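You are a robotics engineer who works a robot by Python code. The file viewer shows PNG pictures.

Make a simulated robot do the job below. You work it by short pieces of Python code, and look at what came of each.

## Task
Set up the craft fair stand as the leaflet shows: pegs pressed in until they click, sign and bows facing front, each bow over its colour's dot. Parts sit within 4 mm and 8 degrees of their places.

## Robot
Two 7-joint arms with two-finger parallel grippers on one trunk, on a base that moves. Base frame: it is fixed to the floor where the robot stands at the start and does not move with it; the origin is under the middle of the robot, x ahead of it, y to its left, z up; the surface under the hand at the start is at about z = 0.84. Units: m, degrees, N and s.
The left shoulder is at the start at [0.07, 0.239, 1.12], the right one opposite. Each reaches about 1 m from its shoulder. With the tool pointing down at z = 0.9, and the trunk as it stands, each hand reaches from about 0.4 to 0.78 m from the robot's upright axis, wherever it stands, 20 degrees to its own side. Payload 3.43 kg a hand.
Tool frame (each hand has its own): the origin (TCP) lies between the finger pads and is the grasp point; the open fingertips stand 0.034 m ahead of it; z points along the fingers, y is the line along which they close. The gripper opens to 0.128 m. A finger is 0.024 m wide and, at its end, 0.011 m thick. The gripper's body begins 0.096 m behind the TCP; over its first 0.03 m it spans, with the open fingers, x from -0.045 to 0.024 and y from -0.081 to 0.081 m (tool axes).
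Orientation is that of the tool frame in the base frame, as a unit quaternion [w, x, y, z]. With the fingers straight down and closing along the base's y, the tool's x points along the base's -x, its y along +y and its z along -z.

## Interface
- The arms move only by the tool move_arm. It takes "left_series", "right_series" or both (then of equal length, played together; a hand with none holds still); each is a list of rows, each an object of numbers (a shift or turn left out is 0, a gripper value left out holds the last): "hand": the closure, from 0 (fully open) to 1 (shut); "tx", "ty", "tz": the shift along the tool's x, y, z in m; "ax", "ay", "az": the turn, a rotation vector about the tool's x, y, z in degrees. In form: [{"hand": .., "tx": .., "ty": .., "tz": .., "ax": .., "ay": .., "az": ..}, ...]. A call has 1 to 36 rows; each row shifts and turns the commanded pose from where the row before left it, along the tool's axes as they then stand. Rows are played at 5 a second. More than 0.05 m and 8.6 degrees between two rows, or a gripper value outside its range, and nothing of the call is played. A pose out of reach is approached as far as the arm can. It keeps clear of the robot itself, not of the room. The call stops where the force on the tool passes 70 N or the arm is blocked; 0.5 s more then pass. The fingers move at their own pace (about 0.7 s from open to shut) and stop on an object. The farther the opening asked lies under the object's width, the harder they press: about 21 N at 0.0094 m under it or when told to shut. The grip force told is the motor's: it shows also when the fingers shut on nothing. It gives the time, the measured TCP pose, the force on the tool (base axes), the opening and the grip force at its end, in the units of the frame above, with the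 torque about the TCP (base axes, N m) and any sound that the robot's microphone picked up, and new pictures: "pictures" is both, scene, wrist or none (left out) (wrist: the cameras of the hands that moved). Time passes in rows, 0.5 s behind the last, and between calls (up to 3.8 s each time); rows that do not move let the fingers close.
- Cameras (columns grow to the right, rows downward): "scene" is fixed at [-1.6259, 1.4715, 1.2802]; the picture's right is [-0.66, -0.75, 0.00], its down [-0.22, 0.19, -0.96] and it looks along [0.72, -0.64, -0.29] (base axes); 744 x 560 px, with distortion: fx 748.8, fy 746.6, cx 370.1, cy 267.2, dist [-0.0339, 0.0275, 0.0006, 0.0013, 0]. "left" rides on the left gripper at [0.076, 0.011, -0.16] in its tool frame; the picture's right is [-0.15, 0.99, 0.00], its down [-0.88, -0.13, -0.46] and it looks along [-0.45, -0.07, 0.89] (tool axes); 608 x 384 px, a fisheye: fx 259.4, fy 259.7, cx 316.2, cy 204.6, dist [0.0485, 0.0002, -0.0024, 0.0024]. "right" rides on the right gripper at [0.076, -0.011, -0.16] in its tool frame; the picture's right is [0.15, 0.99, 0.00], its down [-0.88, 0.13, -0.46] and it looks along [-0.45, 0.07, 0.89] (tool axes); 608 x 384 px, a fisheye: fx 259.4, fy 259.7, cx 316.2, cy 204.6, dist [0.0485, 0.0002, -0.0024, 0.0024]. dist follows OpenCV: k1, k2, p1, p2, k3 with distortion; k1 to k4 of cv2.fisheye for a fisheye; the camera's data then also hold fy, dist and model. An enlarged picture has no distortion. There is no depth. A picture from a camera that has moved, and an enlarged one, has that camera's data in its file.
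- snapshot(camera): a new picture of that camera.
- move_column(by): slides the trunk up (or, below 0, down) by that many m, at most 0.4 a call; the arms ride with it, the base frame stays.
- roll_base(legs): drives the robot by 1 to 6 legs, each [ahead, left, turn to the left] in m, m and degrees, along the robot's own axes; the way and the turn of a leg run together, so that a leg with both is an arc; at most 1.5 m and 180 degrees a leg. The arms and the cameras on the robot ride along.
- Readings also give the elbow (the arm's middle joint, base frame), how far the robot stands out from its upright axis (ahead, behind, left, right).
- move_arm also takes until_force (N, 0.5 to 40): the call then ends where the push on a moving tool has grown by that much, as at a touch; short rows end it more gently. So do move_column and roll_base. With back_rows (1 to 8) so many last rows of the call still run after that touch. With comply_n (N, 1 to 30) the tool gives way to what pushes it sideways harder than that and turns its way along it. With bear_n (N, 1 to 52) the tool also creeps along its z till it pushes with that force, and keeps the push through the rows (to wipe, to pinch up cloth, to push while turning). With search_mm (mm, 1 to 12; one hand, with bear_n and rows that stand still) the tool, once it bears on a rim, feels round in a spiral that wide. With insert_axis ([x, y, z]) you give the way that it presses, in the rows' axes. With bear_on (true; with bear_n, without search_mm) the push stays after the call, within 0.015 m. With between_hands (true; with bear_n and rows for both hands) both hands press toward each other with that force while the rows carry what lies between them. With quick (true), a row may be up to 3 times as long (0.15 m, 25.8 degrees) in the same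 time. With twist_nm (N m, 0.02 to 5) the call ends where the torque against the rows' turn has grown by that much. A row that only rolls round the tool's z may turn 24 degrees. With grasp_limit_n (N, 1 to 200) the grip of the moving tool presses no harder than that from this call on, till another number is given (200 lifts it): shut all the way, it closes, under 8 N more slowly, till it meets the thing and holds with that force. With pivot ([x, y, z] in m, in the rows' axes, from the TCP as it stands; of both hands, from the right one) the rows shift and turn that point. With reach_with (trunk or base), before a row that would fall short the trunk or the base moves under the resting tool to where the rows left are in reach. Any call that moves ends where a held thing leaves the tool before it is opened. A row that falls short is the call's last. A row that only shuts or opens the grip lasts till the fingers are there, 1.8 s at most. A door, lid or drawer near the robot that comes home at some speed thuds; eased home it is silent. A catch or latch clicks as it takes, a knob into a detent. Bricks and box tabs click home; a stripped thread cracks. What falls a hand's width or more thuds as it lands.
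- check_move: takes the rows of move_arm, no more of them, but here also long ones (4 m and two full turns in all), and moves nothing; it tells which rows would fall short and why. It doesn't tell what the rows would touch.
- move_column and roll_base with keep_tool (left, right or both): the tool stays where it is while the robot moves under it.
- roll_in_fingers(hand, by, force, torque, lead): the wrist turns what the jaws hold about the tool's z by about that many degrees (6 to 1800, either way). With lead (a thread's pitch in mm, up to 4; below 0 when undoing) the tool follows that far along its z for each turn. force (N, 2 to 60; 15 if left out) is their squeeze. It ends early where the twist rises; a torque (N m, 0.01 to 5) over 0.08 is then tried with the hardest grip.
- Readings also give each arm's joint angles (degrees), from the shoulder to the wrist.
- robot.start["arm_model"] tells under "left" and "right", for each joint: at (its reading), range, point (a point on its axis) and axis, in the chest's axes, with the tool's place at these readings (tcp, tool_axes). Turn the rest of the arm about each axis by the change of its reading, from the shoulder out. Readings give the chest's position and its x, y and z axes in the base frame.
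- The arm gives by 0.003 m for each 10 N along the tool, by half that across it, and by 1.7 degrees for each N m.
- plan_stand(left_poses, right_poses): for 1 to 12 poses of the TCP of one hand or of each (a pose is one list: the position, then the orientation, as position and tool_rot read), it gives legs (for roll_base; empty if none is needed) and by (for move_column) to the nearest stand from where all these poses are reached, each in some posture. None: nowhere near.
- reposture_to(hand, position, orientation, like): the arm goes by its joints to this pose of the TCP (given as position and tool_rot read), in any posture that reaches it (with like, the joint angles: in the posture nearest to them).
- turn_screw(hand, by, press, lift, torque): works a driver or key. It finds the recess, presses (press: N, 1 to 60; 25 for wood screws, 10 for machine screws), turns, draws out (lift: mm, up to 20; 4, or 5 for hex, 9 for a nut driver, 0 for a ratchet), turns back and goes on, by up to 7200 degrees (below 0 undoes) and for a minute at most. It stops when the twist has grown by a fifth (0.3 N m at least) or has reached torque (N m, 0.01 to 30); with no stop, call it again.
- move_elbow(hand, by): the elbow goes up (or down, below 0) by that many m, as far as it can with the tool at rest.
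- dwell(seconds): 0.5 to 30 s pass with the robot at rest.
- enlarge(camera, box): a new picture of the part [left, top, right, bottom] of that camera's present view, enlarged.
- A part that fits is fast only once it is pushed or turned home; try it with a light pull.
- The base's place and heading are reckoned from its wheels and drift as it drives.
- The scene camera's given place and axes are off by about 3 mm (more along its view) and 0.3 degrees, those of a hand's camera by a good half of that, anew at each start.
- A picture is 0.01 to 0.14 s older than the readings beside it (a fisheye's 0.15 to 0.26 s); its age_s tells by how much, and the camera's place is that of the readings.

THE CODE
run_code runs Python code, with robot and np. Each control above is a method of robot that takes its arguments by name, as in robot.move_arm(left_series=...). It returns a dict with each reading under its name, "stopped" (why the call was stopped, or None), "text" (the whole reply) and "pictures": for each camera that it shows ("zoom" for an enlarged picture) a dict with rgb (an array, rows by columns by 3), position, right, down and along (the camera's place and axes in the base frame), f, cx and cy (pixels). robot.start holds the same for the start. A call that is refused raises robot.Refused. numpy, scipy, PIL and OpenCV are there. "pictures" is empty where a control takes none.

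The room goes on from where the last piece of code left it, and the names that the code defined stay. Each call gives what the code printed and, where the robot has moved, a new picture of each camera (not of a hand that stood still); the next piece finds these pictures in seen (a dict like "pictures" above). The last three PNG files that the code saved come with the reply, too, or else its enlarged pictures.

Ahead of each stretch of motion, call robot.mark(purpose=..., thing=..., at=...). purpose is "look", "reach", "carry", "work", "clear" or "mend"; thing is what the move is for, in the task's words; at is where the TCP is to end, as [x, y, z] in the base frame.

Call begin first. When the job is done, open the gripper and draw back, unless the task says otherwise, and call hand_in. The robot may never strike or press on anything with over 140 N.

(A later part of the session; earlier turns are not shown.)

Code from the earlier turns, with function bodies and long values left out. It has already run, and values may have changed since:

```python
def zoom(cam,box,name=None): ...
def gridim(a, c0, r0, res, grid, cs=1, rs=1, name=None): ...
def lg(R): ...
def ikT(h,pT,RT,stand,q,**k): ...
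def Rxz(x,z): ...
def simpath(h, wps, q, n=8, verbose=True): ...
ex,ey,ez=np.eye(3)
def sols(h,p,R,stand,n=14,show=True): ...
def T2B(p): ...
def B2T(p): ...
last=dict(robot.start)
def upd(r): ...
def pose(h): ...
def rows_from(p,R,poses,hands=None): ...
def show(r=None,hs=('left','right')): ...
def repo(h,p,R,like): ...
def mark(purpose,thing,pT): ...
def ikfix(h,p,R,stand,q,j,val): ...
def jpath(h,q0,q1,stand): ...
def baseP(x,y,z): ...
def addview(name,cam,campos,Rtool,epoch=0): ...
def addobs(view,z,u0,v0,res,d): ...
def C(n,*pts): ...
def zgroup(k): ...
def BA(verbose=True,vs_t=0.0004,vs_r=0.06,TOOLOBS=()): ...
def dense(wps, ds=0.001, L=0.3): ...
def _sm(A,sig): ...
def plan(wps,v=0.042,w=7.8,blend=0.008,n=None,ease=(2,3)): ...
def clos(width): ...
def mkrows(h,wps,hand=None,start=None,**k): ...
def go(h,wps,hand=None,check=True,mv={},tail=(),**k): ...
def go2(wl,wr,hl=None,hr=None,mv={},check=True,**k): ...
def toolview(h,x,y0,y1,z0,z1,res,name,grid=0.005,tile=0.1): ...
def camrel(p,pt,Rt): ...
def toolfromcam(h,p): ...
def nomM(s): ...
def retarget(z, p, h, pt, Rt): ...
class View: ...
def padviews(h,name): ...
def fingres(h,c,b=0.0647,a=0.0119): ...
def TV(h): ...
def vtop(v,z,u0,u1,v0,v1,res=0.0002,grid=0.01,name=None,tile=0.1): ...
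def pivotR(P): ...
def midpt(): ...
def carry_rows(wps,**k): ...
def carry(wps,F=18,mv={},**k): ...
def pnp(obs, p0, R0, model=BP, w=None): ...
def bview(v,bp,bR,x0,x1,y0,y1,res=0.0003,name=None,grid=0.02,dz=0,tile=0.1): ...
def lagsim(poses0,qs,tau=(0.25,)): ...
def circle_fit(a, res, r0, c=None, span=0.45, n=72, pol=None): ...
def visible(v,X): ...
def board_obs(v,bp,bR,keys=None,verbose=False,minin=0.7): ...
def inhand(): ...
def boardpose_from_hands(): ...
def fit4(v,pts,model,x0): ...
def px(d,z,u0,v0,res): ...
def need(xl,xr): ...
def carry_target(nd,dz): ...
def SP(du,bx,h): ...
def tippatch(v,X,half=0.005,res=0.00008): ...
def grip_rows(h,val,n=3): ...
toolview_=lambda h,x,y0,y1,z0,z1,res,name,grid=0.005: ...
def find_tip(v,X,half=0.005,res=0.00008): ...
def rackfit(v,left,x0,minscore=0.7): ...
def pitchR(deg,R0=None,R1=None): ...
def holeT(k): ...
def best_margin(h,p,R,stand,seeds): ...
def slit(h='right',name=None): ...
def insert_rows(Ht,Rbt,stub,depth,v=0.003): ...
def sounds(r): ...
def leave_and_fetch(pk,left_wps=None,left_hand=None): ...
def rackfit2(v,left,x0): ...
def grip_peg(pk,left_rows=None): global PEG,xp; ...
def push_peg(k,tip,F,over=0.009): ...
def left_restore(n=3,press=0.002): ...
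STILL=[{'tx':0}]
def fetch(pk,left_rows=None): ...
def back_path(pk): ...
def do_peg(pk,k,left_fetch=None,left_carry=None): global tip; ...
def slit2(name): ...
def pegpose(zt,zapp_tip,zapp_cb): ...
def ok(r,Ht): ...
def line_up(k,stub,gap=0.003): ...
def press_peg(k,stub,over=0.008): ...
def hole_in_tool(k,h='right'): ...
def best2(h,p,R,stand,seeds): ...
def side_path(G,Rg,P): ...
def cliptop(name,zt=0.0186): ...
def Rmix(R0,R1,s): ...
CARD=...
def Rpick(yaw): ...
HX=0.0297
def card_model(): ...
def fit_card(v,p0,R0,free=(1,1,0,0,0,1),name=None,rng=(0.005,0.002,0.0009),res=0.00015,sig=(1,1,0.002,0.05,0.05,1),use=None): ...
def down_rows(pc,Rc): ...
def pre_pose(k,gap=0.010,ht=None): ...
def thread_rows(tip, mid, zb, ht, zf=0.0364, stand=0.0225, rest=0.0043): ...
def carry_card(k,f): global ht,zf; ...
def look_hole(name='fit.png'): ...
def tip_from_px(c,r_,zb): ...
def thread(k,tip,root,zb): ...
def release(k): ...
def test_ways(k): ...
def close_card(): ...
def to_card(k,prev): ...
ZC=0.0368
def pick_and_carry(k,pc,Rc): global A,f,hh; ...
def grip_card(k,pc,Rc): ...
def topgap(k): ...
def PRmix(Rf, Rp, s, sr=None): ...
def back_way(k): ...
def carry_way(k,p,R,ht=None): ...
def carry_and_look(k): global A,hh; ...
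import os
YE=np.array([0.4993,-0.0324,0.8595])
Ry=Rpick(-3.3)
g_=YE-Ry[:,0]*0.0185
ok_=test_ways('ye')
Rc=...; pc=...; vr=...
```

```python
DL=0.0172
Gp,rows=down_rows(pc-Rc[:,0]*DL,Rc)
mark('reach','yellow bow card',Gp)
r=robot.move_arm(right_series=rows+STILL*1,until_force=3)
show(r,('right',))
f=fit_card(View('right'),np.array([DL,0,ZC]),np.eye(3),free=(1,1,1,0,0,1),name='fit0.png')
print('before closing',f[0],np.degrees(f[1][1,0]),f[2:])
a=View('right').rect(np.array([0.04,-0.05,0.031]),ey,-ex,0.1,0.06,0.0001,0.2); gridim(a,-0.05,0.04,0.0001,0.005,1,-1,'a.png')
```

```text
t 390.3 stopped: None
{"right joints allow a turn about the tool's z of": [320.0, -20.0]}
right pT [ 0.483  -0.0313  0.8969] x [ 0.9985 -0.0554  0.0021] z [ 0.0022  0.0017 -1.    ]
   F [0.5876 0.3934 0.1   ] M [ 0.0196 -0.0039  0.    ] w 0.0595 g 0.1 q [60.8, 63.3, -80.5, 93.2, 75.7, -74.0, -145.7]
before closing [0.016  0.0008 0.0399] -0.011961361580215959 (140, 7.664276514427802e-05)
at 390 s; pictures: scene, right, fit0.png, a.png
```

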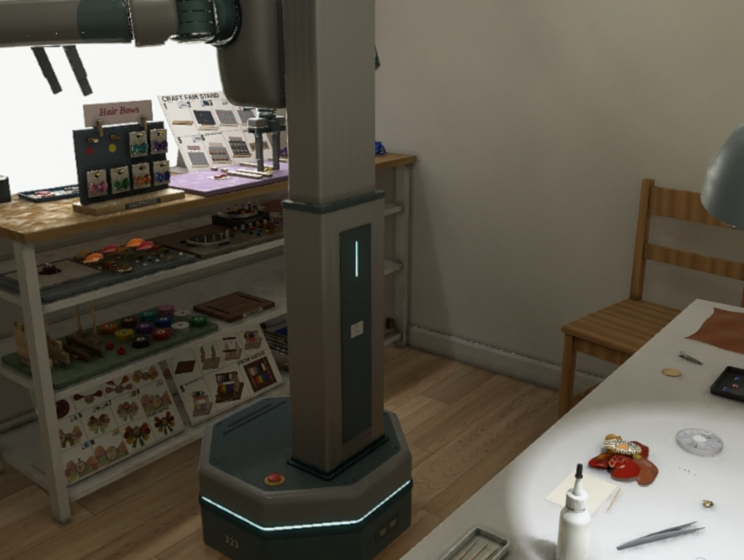

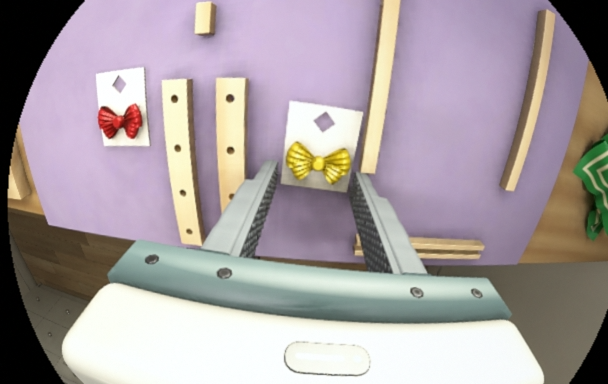

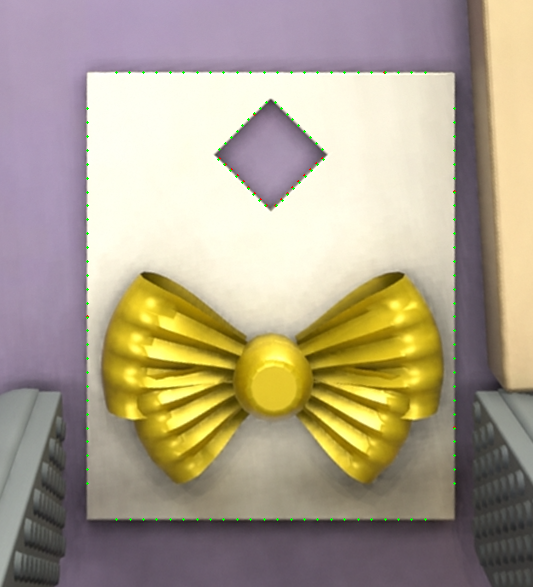

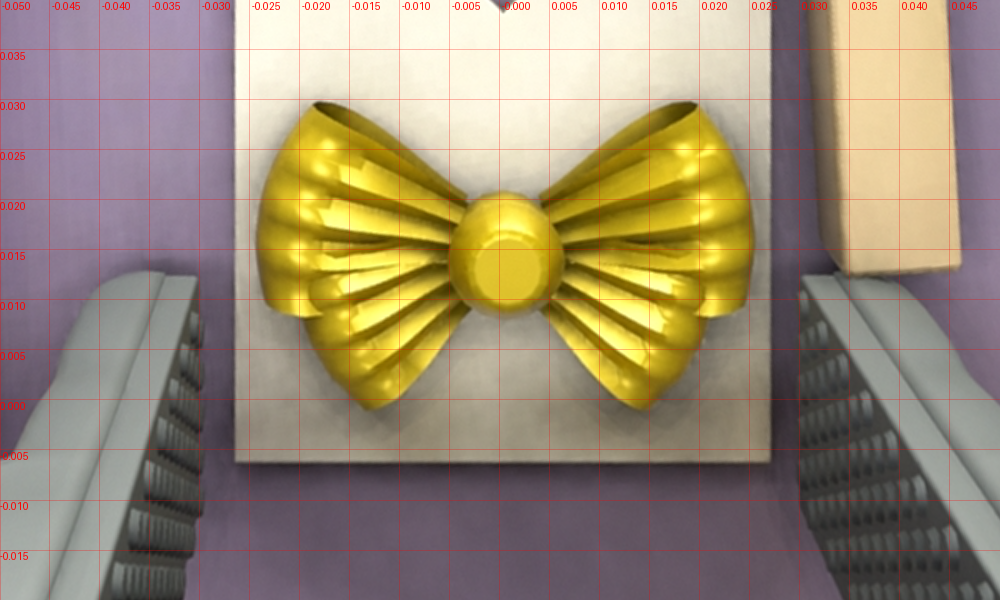

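```python
r=robot.move_arm(right_series=[{'tz':0.0028}],until_force=3); show(r,('right',))
assert r['stopped'] is None
r=robot.move_arm(right_series=[{'hand':1.0}]+STILL,grasp_limit_n=12)
show(r,('right',))
f=fit_card(View('right'),np.array([0.016,0,ZC]),np.eye(3),free=(1,1,1,0,0,1),name='fit0.png')
print('held',f[0],np.degrees(f[1][1,0]),f[2:])
f6=fit_card(View('right'),f[0],f[1],free=(1,1,1,1,1,1),sig=(1,1,0.005,0.2,0.2,1)); print(f6[0],np.degrees(lg(f6[1])),f6[2:])
zoom('scene',[235,155,285,193],'z2.png')
```

```text
t 391.0 stopped: None
{"right joints allow a turn about the tool's z of": [320.0, -20.0]}
right pT [ 0.4829 -0.0305  0.8946] x [ 0.9985 -0.0554  0.0021] z [ 0.0022  0.0017 -1.    ]
   F [-0.8625 -0.237  -0.8   ] M [ 0.0294 -0.0058  0.01  ] w 0.0595 g 0.1 q [60.6, 63.3, -80.5, 93.1, 75.6, -73.7, -145.7]
t 392.1 stopped: None
{'left_mean force': [-0.19, 0.08, -0.1], 'right_mean force': [0.2, -0.17, -0.32], "right joints allow a turn about the tool's z of": [320.0, -20.0]}
right pT [ 0.4831 -0.03    0.8946] x [ 0.9985 -0.0554  0.    ] z [ 0.  0. -1.]
   F [ 0.1777 -0.6468 -0.2   ] M [-0.0216 -0.0059  0.01  ] w 0.0446 g 12.9 q [60.7, 63.2, -80.5, 93.0, 75.7, -73.9, -145.8]
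held [0.0166 0.     0.0355] 0.08739426705122996 (122, 8.977700029397019e-05)
[0.0166 0.0001 0.0354] [ 0.1175 -0.0846  0.0981] (122, 7.728168285019144e-05)
at 392 s; pictures: scene, right, fit0.png, z2.png
```

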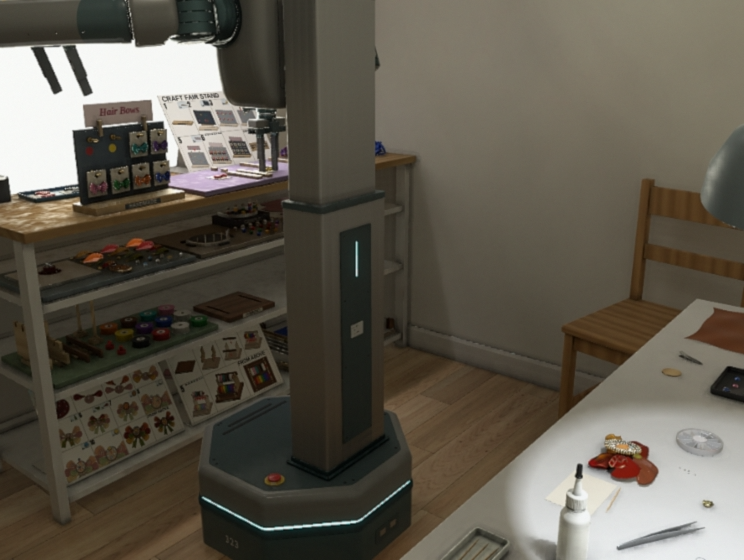

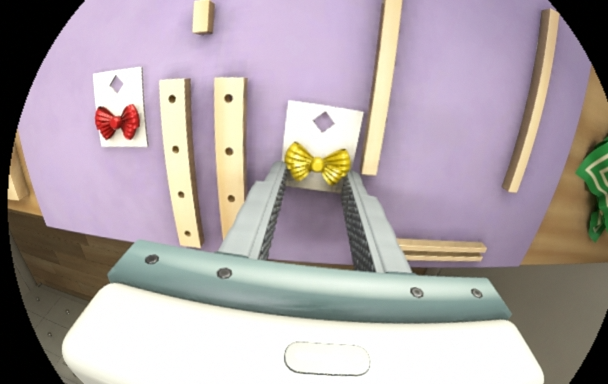

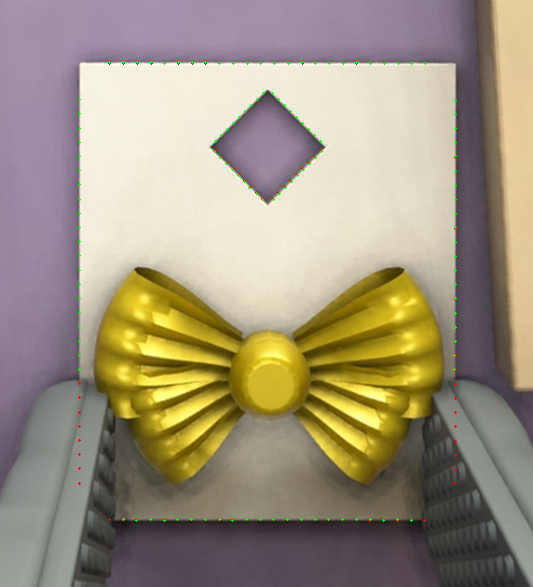

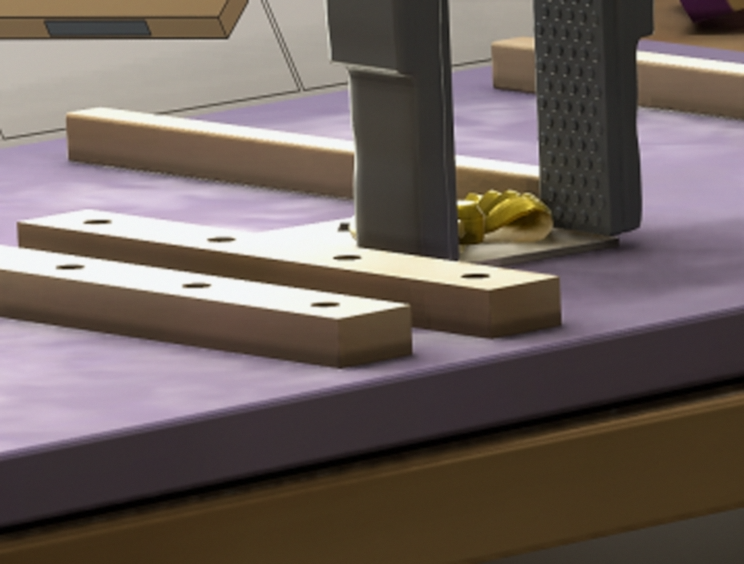

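```python
r=robot.dwell(seconds=2.0); show(r,('right',))
f2=fit_card(View('right'),np.array([0.016,0,ZC]),np.eye(3),free=(1,1,1,0,0,1),name='fit0.png')
np.set_printoptions(precision=5)
print('held',f[0],f2[0],np.degrees(f2[1][1,0]),f2[2:],last['right_width'])
np.set_printoptions(precision=4)
```

```text
t 394.1 stopped: None
{'left_mean force': [0.28, -0.1, -0.05], 'right_mean force': [0.0, 0.08, 0.04]}
right pT [ 0.4831 -0.0317  0.8942] x [ 0.9985 -0.0554  0.    ] z [ 0.  0. -1.]
   F [ 0.3312  1.1577 -0.7   ] M [-0.0157  0.0235  0.01  ] w 0.0446 g 12.1 q [60.7, 63.1, -80.5, 93.0, 75.7, -73.9, -145.8]
held [0.01659 0.00002 0.0355 ] [0.01657 0.00002 0.03547] 0.05943349047779862 (122, 8.912890828966525e-05) 0.0446
at 394 s; pictures: scene, fit0.png
```

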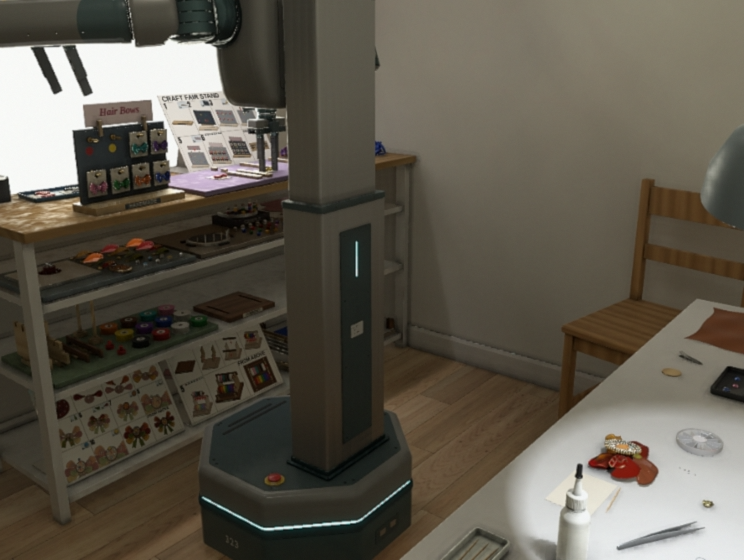

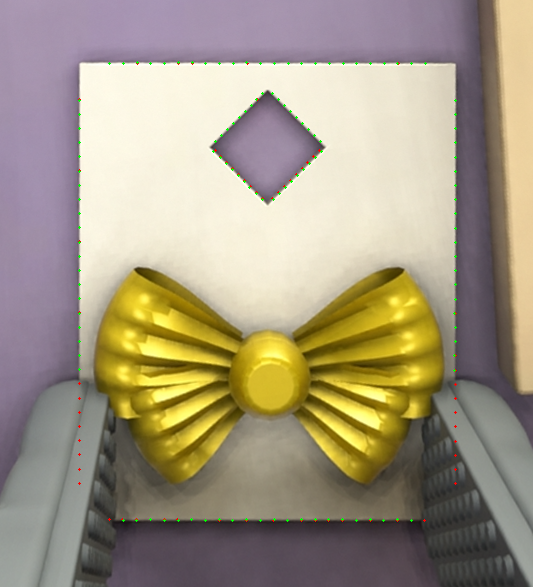

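```python
f=f2
ht=f[0]+f[1]@np.array([HX,0,0]); zf=f[0][2]
p,R=pose('right')
W,Pre=carry_way('ye',p,R,ht+np.array([0,0,0.002]))
mark('carry','yellow bow card to its peg',Pre)
r=robot.move_arm(right_series=[{'tz':-0.005,'ty':-0.001},{'tz':-0.012,'ty':-0.002},{'tz':-0.012},{'tz':-0.006}]+STILL)
show(r,('right',))
f6=fit_card(View('right'),f[0],f[1],free=(1,1,1,1,1,1),sig=(1,1,0.005,0.2,0.2,1),name='fit0.png'); print(f6[0],np.degrees(lg(f6[1])),f6[2:])
if f6[2]>80 and np.linalg.norm(f6[0]-f[0])<0.0008 and np.degrees(np.linalg.norm(lg(f6[1])))<2 and last['right_width']>0.044:
    rows=mkrows('right',W[1:],v=0.032,w=6.5,ease=(3,4))
    c=robot.check_move(right_series=rows); assert c['text'].startswith('every row'),c['text']
    r=robot.move_arm(right_series=rows+STILL*3)
    show(r,('right',)); print(len(rows),sounds(r),last['right_elbow'],'Pre',Pre,'hole',ht)
    A=look_hole()
    p,R=pose('right'); print('by reading',R.T@(holeT('ye')-p))
    topgap('ye')
    zoom('scene',[60,100,220,220],'z2.png')
```

```text
t 395.4 stopped: None
{"right joints allow a turn about the tool's z of": [320.0, -20.0]}
right pT [ 0.4845 -0.0274  0.9308] x [ 0.9985 -0.0554  0.    ] z [ 0.  0. -1.]
   F [-0.8226 -0.5507  0.8   ] M [0.0019 0.0098 0.01  ] w 0.0446 g 11.4 q [63.2, 64.3, -79.1, 95.7, 77.0, -77.8, -144.9]
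[0.0167 0.0001 0.0354] [0.2539 0.0443 0.0687] (110, 7.729838769546647e-05)
t 401.6 stopped: None
{'left_mean force': [-0.02, -0.15, -0.2], 'right_mean force': [-0.03, -0.11, 0.17], "right joints allow a turn about the tool's z of": [280.0, -80.0]}
right pT [0.4024 0.5523 0.9866] x [0.0001 0.0014 1.    ] z [ 0.9998  0.0213 -0.0002]
   F [0.6857 0.3739 0.4   ] M [0.   0.   0.01] w 0.0445 g 12.4 q [28.5, 2.9, -92.0, 104.5, -62.4, -96.2, -99.3]
24 [] [0.1483, 0.2439, 0.9597] Pre [0.4061 0.5524 0.9867] hole [0.0463 0.0001 0.0355]
by reading [0.0464 0.0004 0.0932]
at 402 s; pictures: scene, right, fit.png, topl.png, z2.png
```

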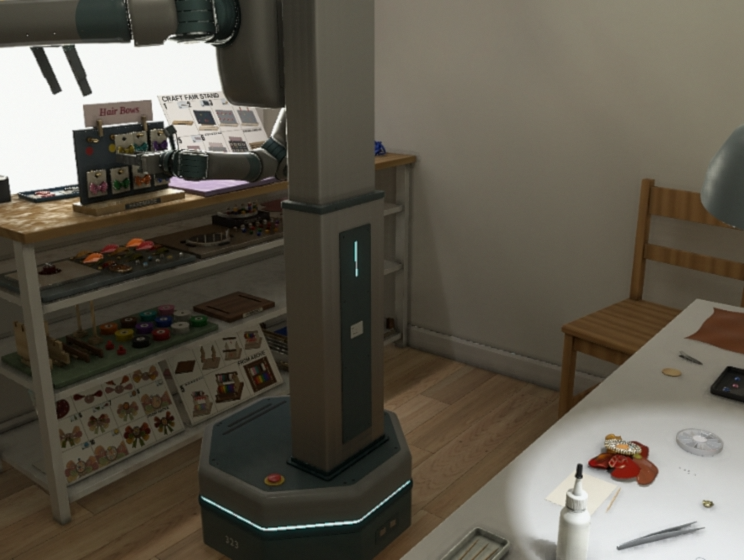

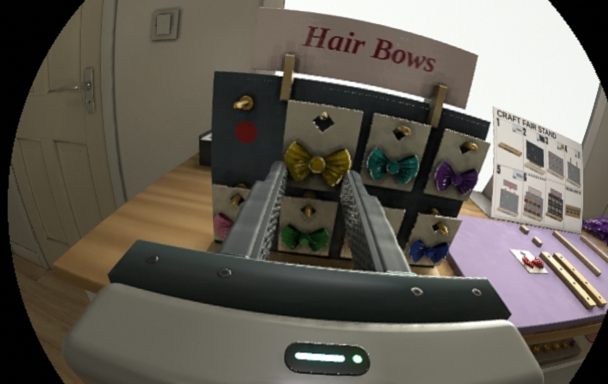

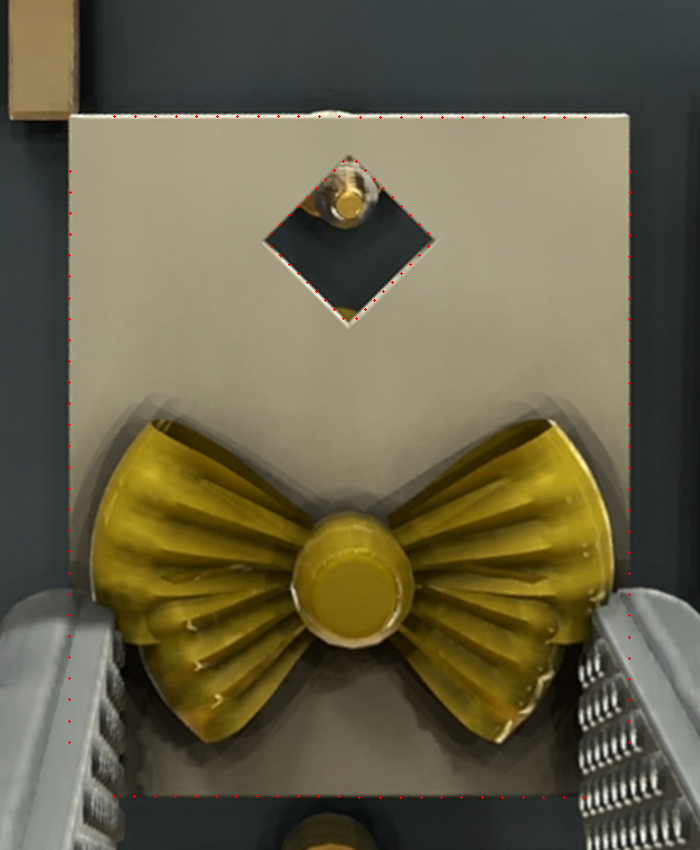

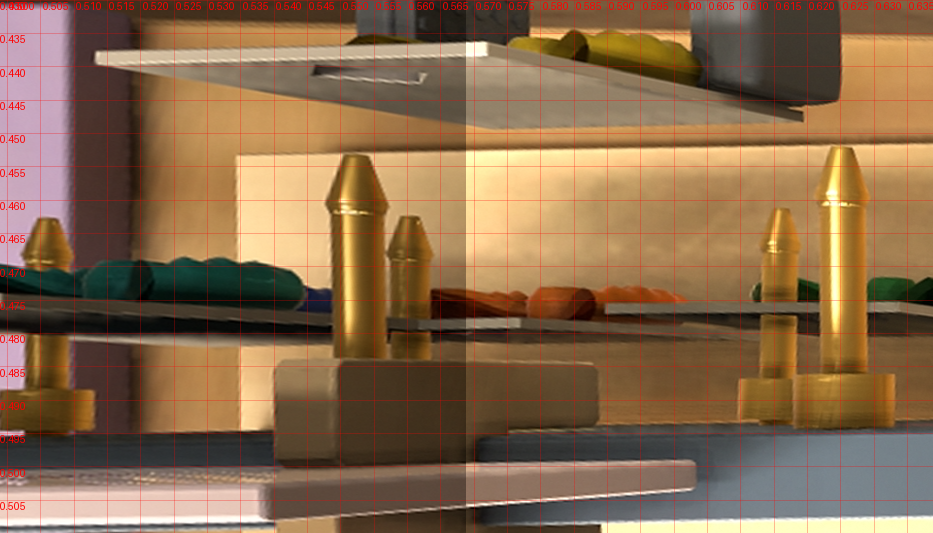

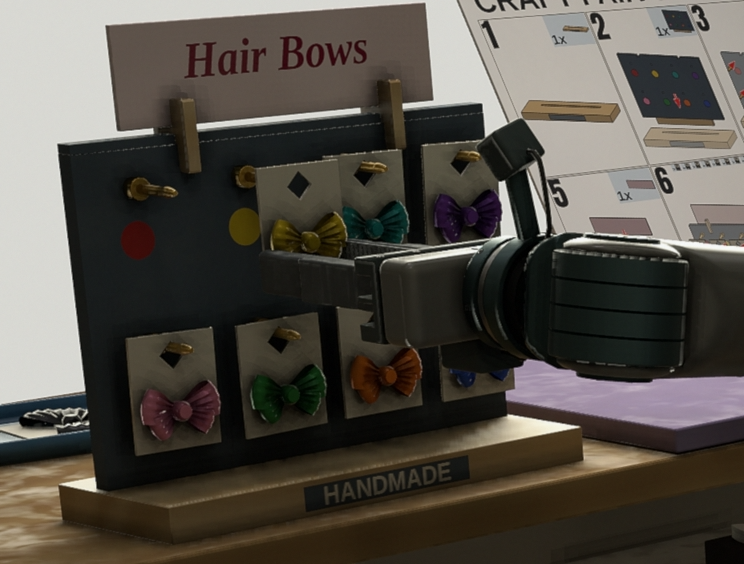

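```python
t_=tip_from_px(349,205,0.092)
thread('ye',t_,t_,0.092)
```

```text
tip [0.0477 0.0008] root [0.0477 0.0008] total [-0.0029  0.0007  0.0344]
t 403.8 stopped: None
{'left_mean force': [-0.4, -0.42, 0.4], 'right_mean force': [-0.33, 0.08, 1.72], "right joints allow a turn about the tool's z of": [280.0, -90.0]}
right pT [0.4385 0.5539 0.9828] x [-0.0027  0.0017  1.    ] z [0.9998 0.0185 0.0027]
   F [-0.0194 -0.0981  1.9   ] M [ 0.0041 -0.0824  0.01  ] w 0.0445 g 12.4 q [30.3, 3.1, -89.6, 101.3, -60.1, -92.8, -97.2]
[]
at 404 s; pictures: scene, right, fit.png, topl.png, z2.png
```

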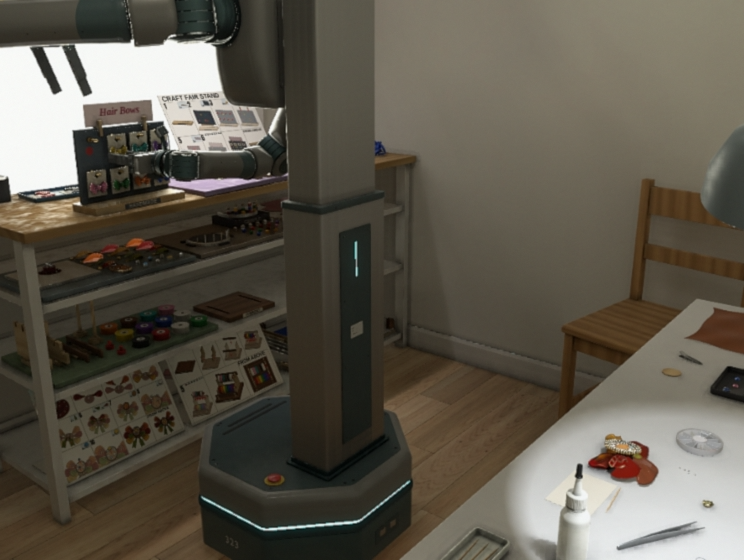

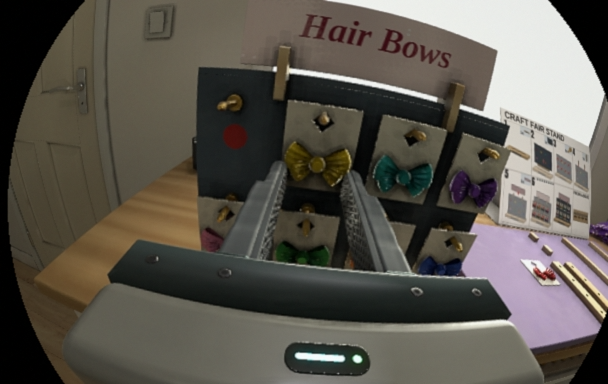

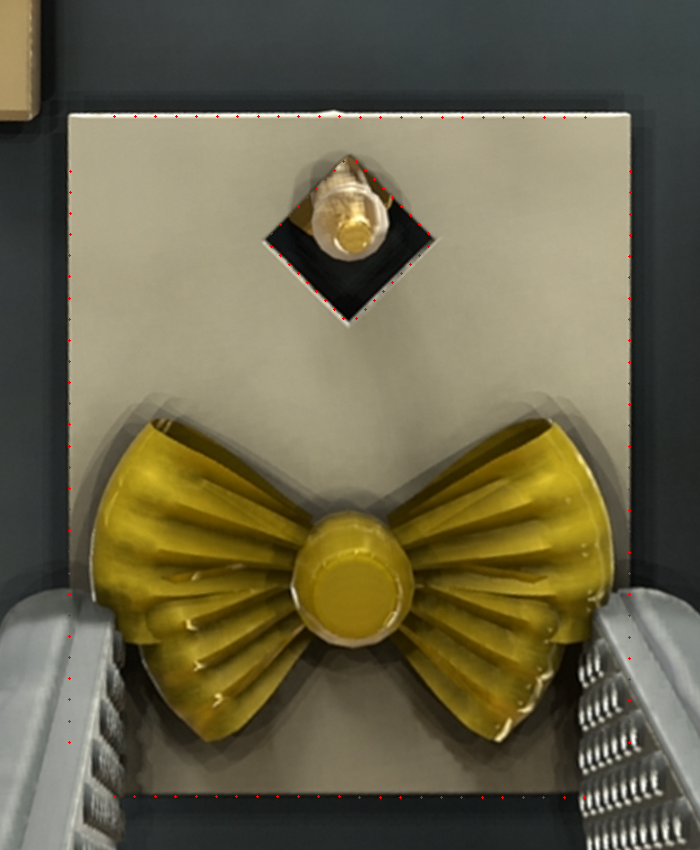

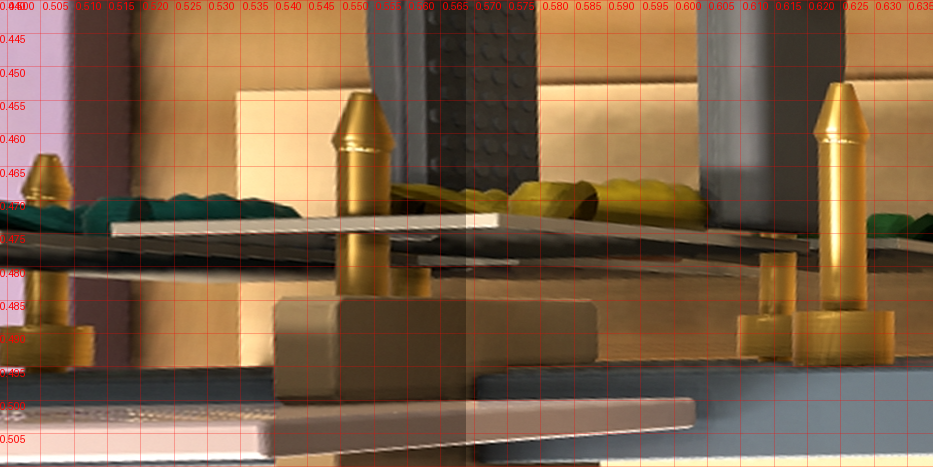

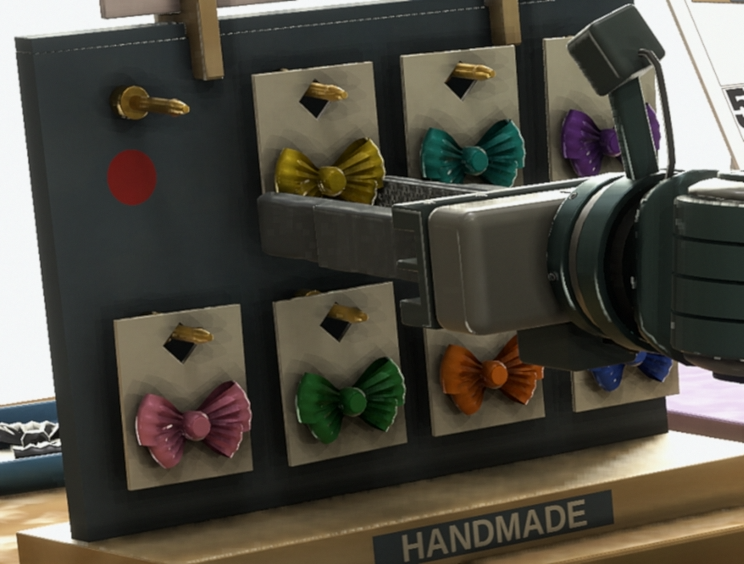

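```python
if test_ways('re'):
    release('ye')
    pc,Rc,n_=to_card('re','ye')
    zoom('scene',[60,100,220,220],'z2.png')
```

```text
right [  11.    0.  -74.  103.  -75.  -76. -106.] err 0.0000 margin 23 elbow [0.08 0.23 0.92]
   right [   2.   27.  -61.  124.  -71.  -66. -101.] err 0.0000 margin 20 elbow [0.02 0.03 0.95]
   right [  12.   33.  -56.  134.  -31.  -78. -117.] err 0.0000 margin 10 elbow [ 0.08 -0.02  0.98]
   right [  32.   43.  -59.  133.    8.  -89. -113.] err 0.0000 margin 9 elbow [ 0.18 -0.07  1.07]
   right [  58.   49.  -75.  119.   47.  -82. -112.] err 0.0000 margin 12 elbow [ 0.25 -0.11  1.19]
   right [  73.   46.  -88.   97.   77.  -81. -129.] err 0.0000 margin 27 elbow [ 0.3  -0.09  1.25]
   right [  74.   46.  -92.   95.   77.  -78. -129.] err 0.0000 margin 34 elbow [ 0.3  -0.09  1.25]
   right [  74.   46.  -92.   95.   77.  -77. -129.] err 0.0000 margin 37 elbow [ 0.3  -0.09  1.25]
   right [  69.   50.  -92.  118.   48.  -74. -105.] err 0.0000 margin 26 elbow [ 0.27 -0.11  1.23]
   right [ 57.  48. -91. 133.  11. -84. -91.] err 0.0000 margin 11 elbow [ 0.25 -0.1   1.17]
   right [ 34.  40. -84. 134. -29. -90. -96.] err 0.0000 margin 9 elbow [ 0.19 -0.06  1.06]
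   right [ 11.  30. -72. 125. -67. -76. -99.] err 0.0000 margin 11 elbow [0.08 0.01 0.96]
   right [   9.   -6.  -72.  100.  -77.  -74. -109.] err 0.0000 margin 17 elbow [0.07 0.28 0.93]
   right [  11.  -10.  -73.   94.  -77.  -75. -108.] err 0.0000 margin 13 elbow [0.08 0.3  0.93]
13 every row is in reach
t 409.9 stopped: None
{'left_mean force': [0.01, 0.19, 0.21], 'right_mean force': [-0.04, 0.03, -0.22], "right joints allow a turn about the tool's z of": [320.0, -40.0]}
right pT [0.5262 0.1414 0.9347] x [ 1.     -0.0073 -0.0018] z [-0.0018  0.0022 -1.    ]
   F [-0.7265  0.4497 -0.5   ] M [ 0.0157 -0.0235 -0.01  ] w 0.0597 g 0.0 q [60.0, 45.9, -70.6, 96.7, 69.5, -89.2, -132.1]
24 [] [0.2852, -0.0313, 1.1906]
[0.5281 0.1428 0.8587] -0.02103711752609087 140 8.968728553388246e-05
at 410 s; pictures: scene, right, fit.png, z2.png
```

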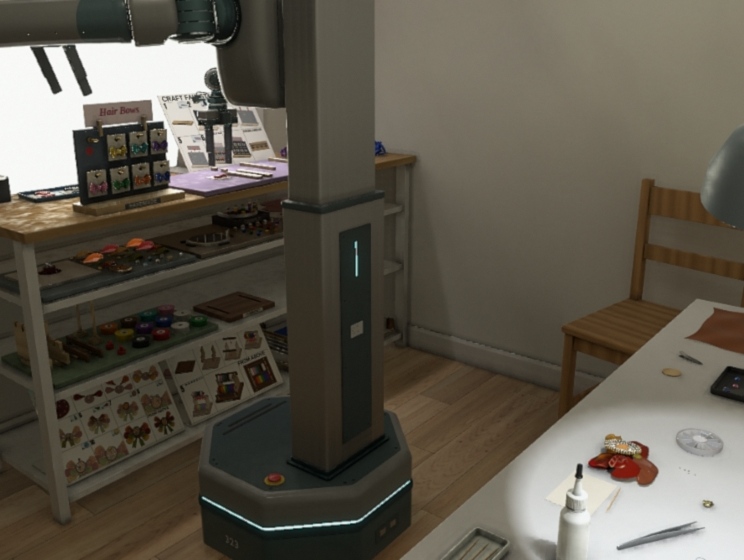

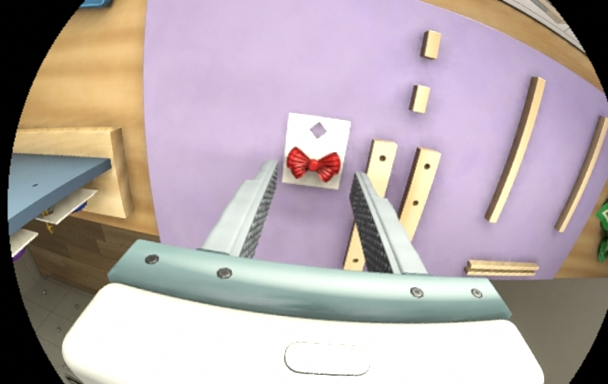

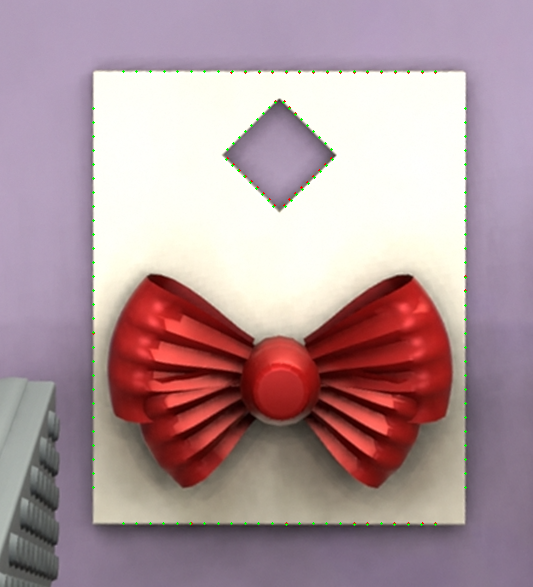

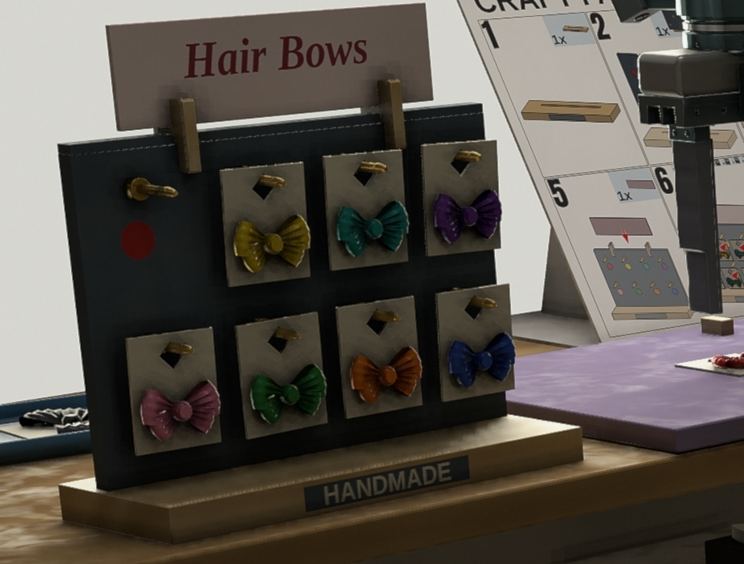

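```python
f=grip_card('re',pc,Rc)
carry_and_look('re')
```

```text
t 412.0 stopped: None
{"right joints allow a turn about the tool's z of": [330.0, -40.0]}
right pT [0.5288 0.1454 0.8941] x [ 1.     -0.0073 -0.0018] z [-0.0018  0.0022 -1.    ]
   F [-0.3739  0.6857  0.    ] M [-0.0294  0.0058  0.    ] w 0.0597 g 0.1 q [57.3, 44.3, -71.7, 93.2, 66.9, -85.6, -133.4]
before closing [-0.0014  0.0008  0.036 ] -0.3509594672539333 (140, 0.00010352215758548777)
t 413.2 stopped: None
{'left_mean force': [0.02, -0.01, 0.11], 'right_mean force': [-0.04, -0.29, 0.07], "right joints allow a turn about the tool's z of": [330.0, -40.0]}
right pT [0.5301 0.1449 0.8949] x [ 1.     -0.0073 -0.0036] z [-0.0036  0.0044 -1.    ]
   F [ 0.0981 -0.0194 -0.1   ] M [ 0.0177 -0.0137  0.02  ] w 0.0484 g 12.0 q [57.4, 44.1, -71.7, 92.9, 67.1, -85.7, -133.6]
held [-0.001   0.0001  0.0349] -0.2561296388050619 (110, 0.00011900571328965841)
t 419.2 stopped: None
{'left_mean force': [-0.21, -0.15, -0.02], 'right_mean force': [0.05, 0.44, -0.29], "right joints allow a turn about the tool's z of": [50.0, -80.0]}
right pT [0.4051 0.6236 1.0055] x [ 0.0027 -0.0017  1.    ] z [ 0.9998  0.0185 -0.0027]
   F [-0.608   0.0184 -0.6   ] M [ 0.0217 -0.0451  0.04  ] w 0.0484 g 12.3 q [29.6, -6.8, -91.4, 96.4, -61.0, -96.9, -100.7]
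27 [] [0.1377, 0.3163, 0.9733] Pre [0.4055 0.6243 1.0043] hole [ 0.0287 -0.      0.0349]
dots need at least one array to concatenate
by reading [ 0.0277 -0.0007  0.0892]
at 419 s; pictures: scene, right, fit.png, topl.png, z2.png
```

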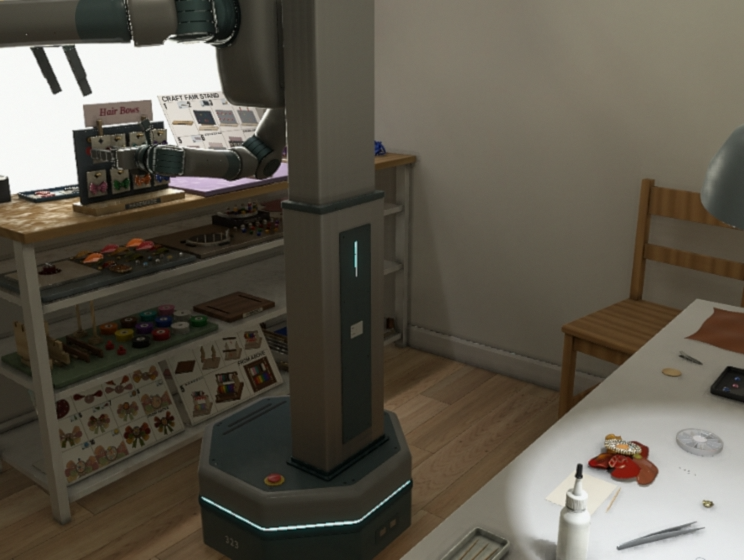

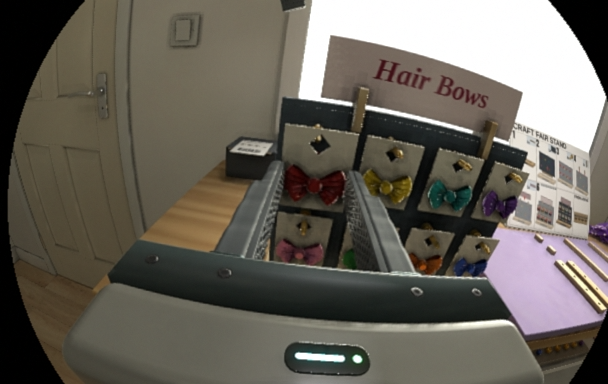

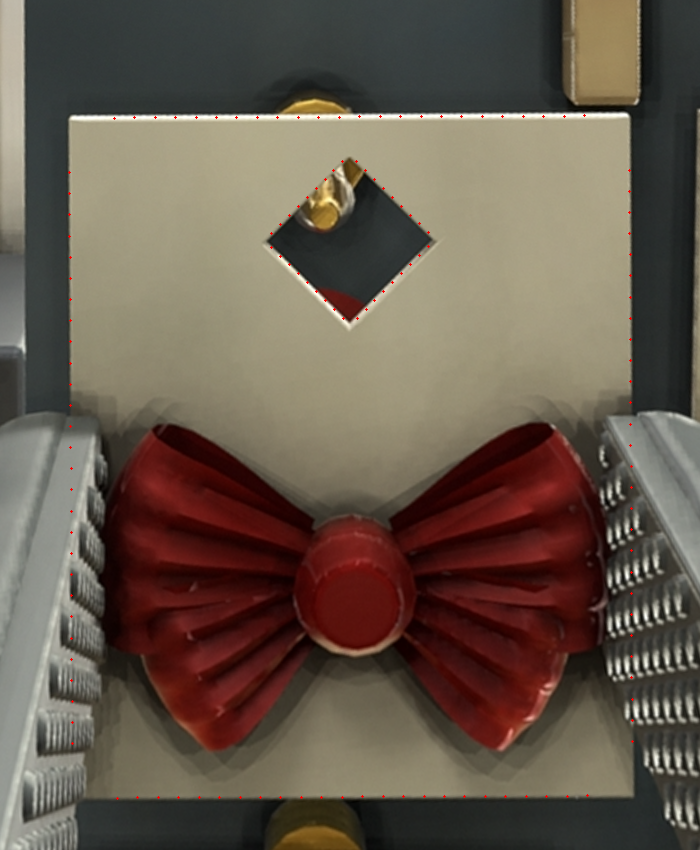

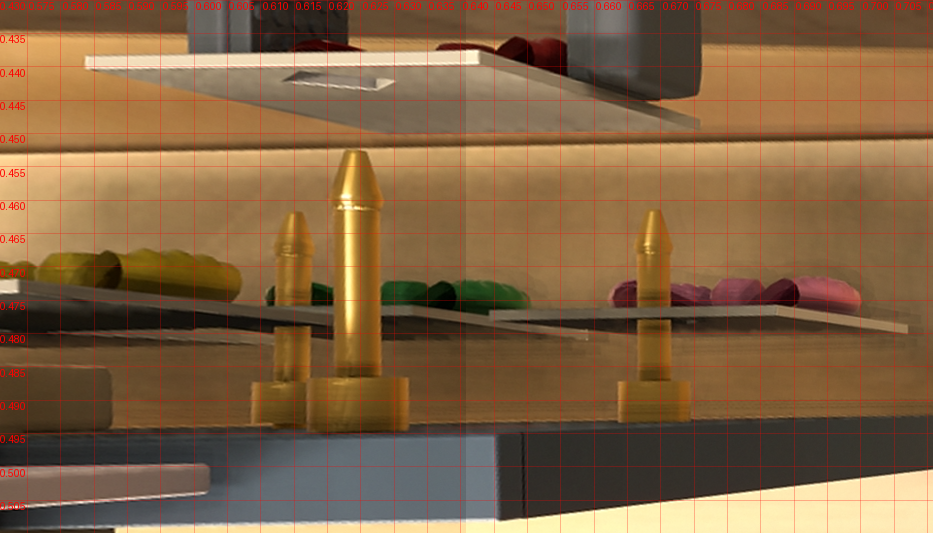

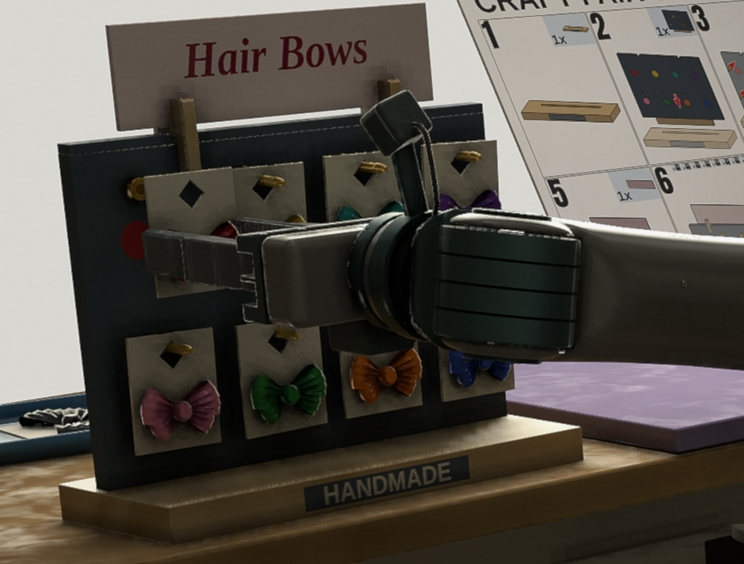

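```python
t_=tip_from_px(324,215,0.0893)
thread('re',t_,t_,0.0893)
```

```text
tip [ 0.0283 -0.0021] root [ 0.0283 -0.0021] total [-0.0048 -0.002   0.0323]
t 421.4 stopped: None
{'left_mean force': [0.68, -0.52, -0.13], 'right_mean force': [-0.45, 0.32, 1.29], "right joints allow a turn about the tool's z of": [60.0, -90.0]}
right pT [0.436  0.625  0.9994] x [-0.0001 -0.0014  1.    ] z [0.9999 0.0157 0.0001]
   F [-0.7061  0.0379  0.7   ] M [ 0.0256 -0.0764  0.01  ] w 0.0484 g 12.2 q [31.6, -6.8, -90.0, 92.9, -58.8, -94.3, -98.1]
[]
at 421 s; pictures: scene, right, fit.png, topl.png, z2.png
```

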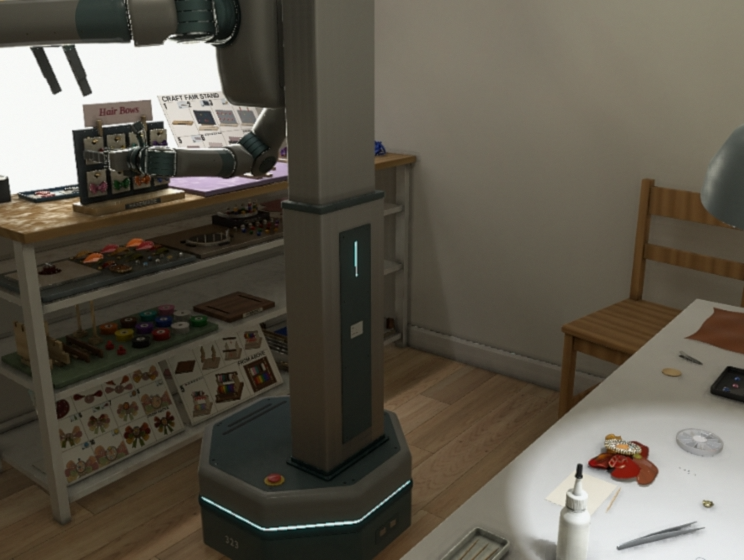

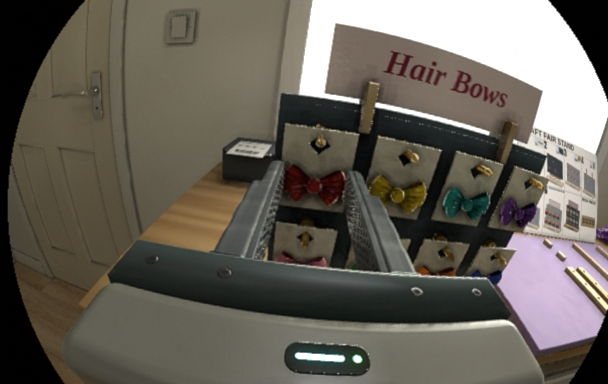

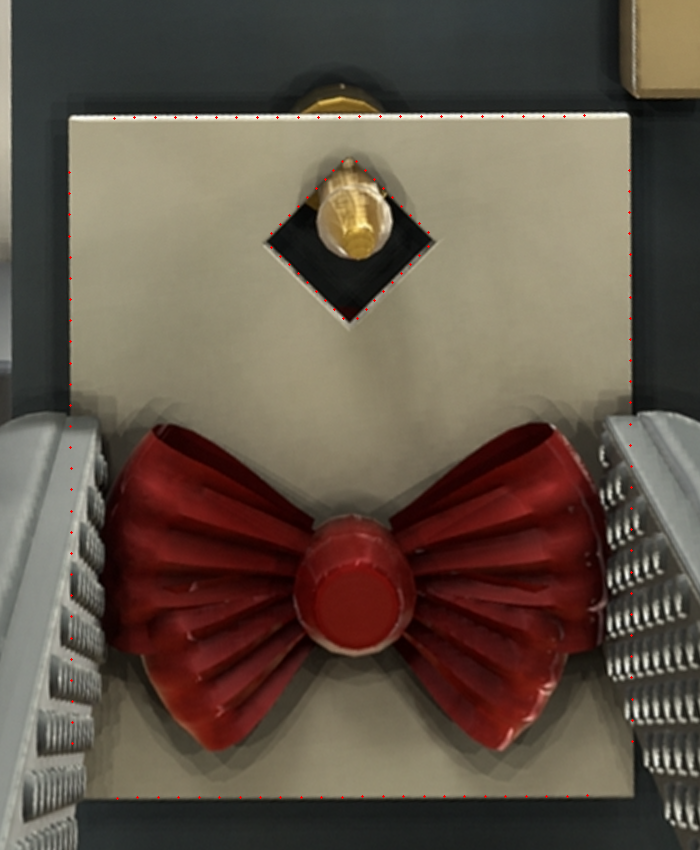

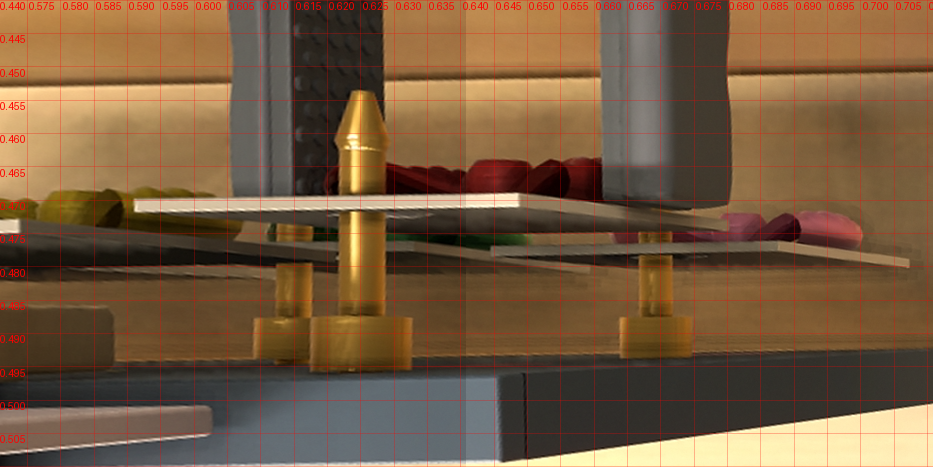

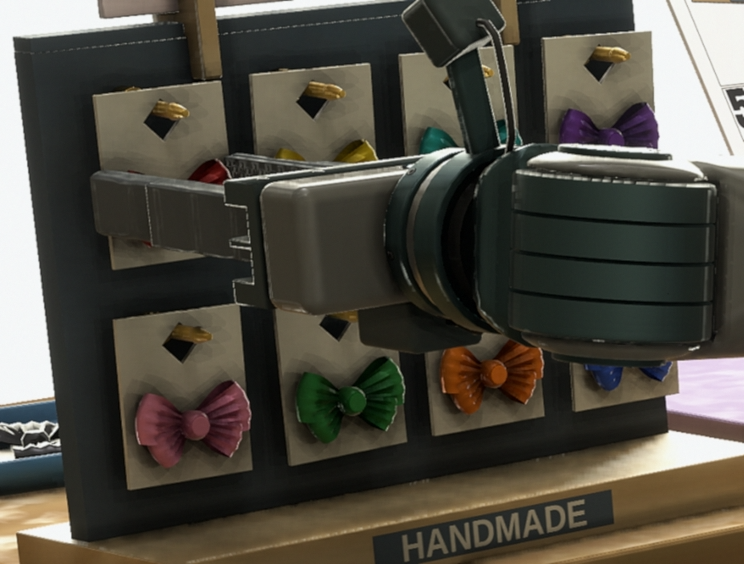

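```python
p,R=pose('right')
mark('carry','hang the red bow card on its peg',p+R@np.array([0.0015,0,0.0025]))
r=robot.move_arm(right_series=[{'tx':0.0022},{'tz':0.0012},{'tz':0.0013}]+STILL*2,until_force=3)
show(r,('right',))
look_hole()
h_=holeT('re')
vtop(TV('left'),h_[2],0.44,0.51,h_[1]-0.055,h_[1]+0.085,res=0.00015,grid=0.005,name='topl.png')
```

```text
t 422.6 stopped: None
{'left_mean force': [-0.2, -0.01, -0.46], 'right_mean force': [-0.34, -0.02, 0.13], "right joints allow a turn about the tool's z of": [60.0, -90.0]}
right pT [0.4384 0.6257 1.0006] x [ 0.0027 -0.0017  1.    ] z [ 0.9999  0.0157 -0.0027]
   F [-0.0991  0.5293  0.4   ] M [-0.0118 -0.0079  0.03  ] w 0.0484 g 11.9 q [31.8, -6.8, -89.6, 93.0, -58.4, -94.1, -98.3]
at 423 s; pictures: scene, right, fit.png, topl.png
```

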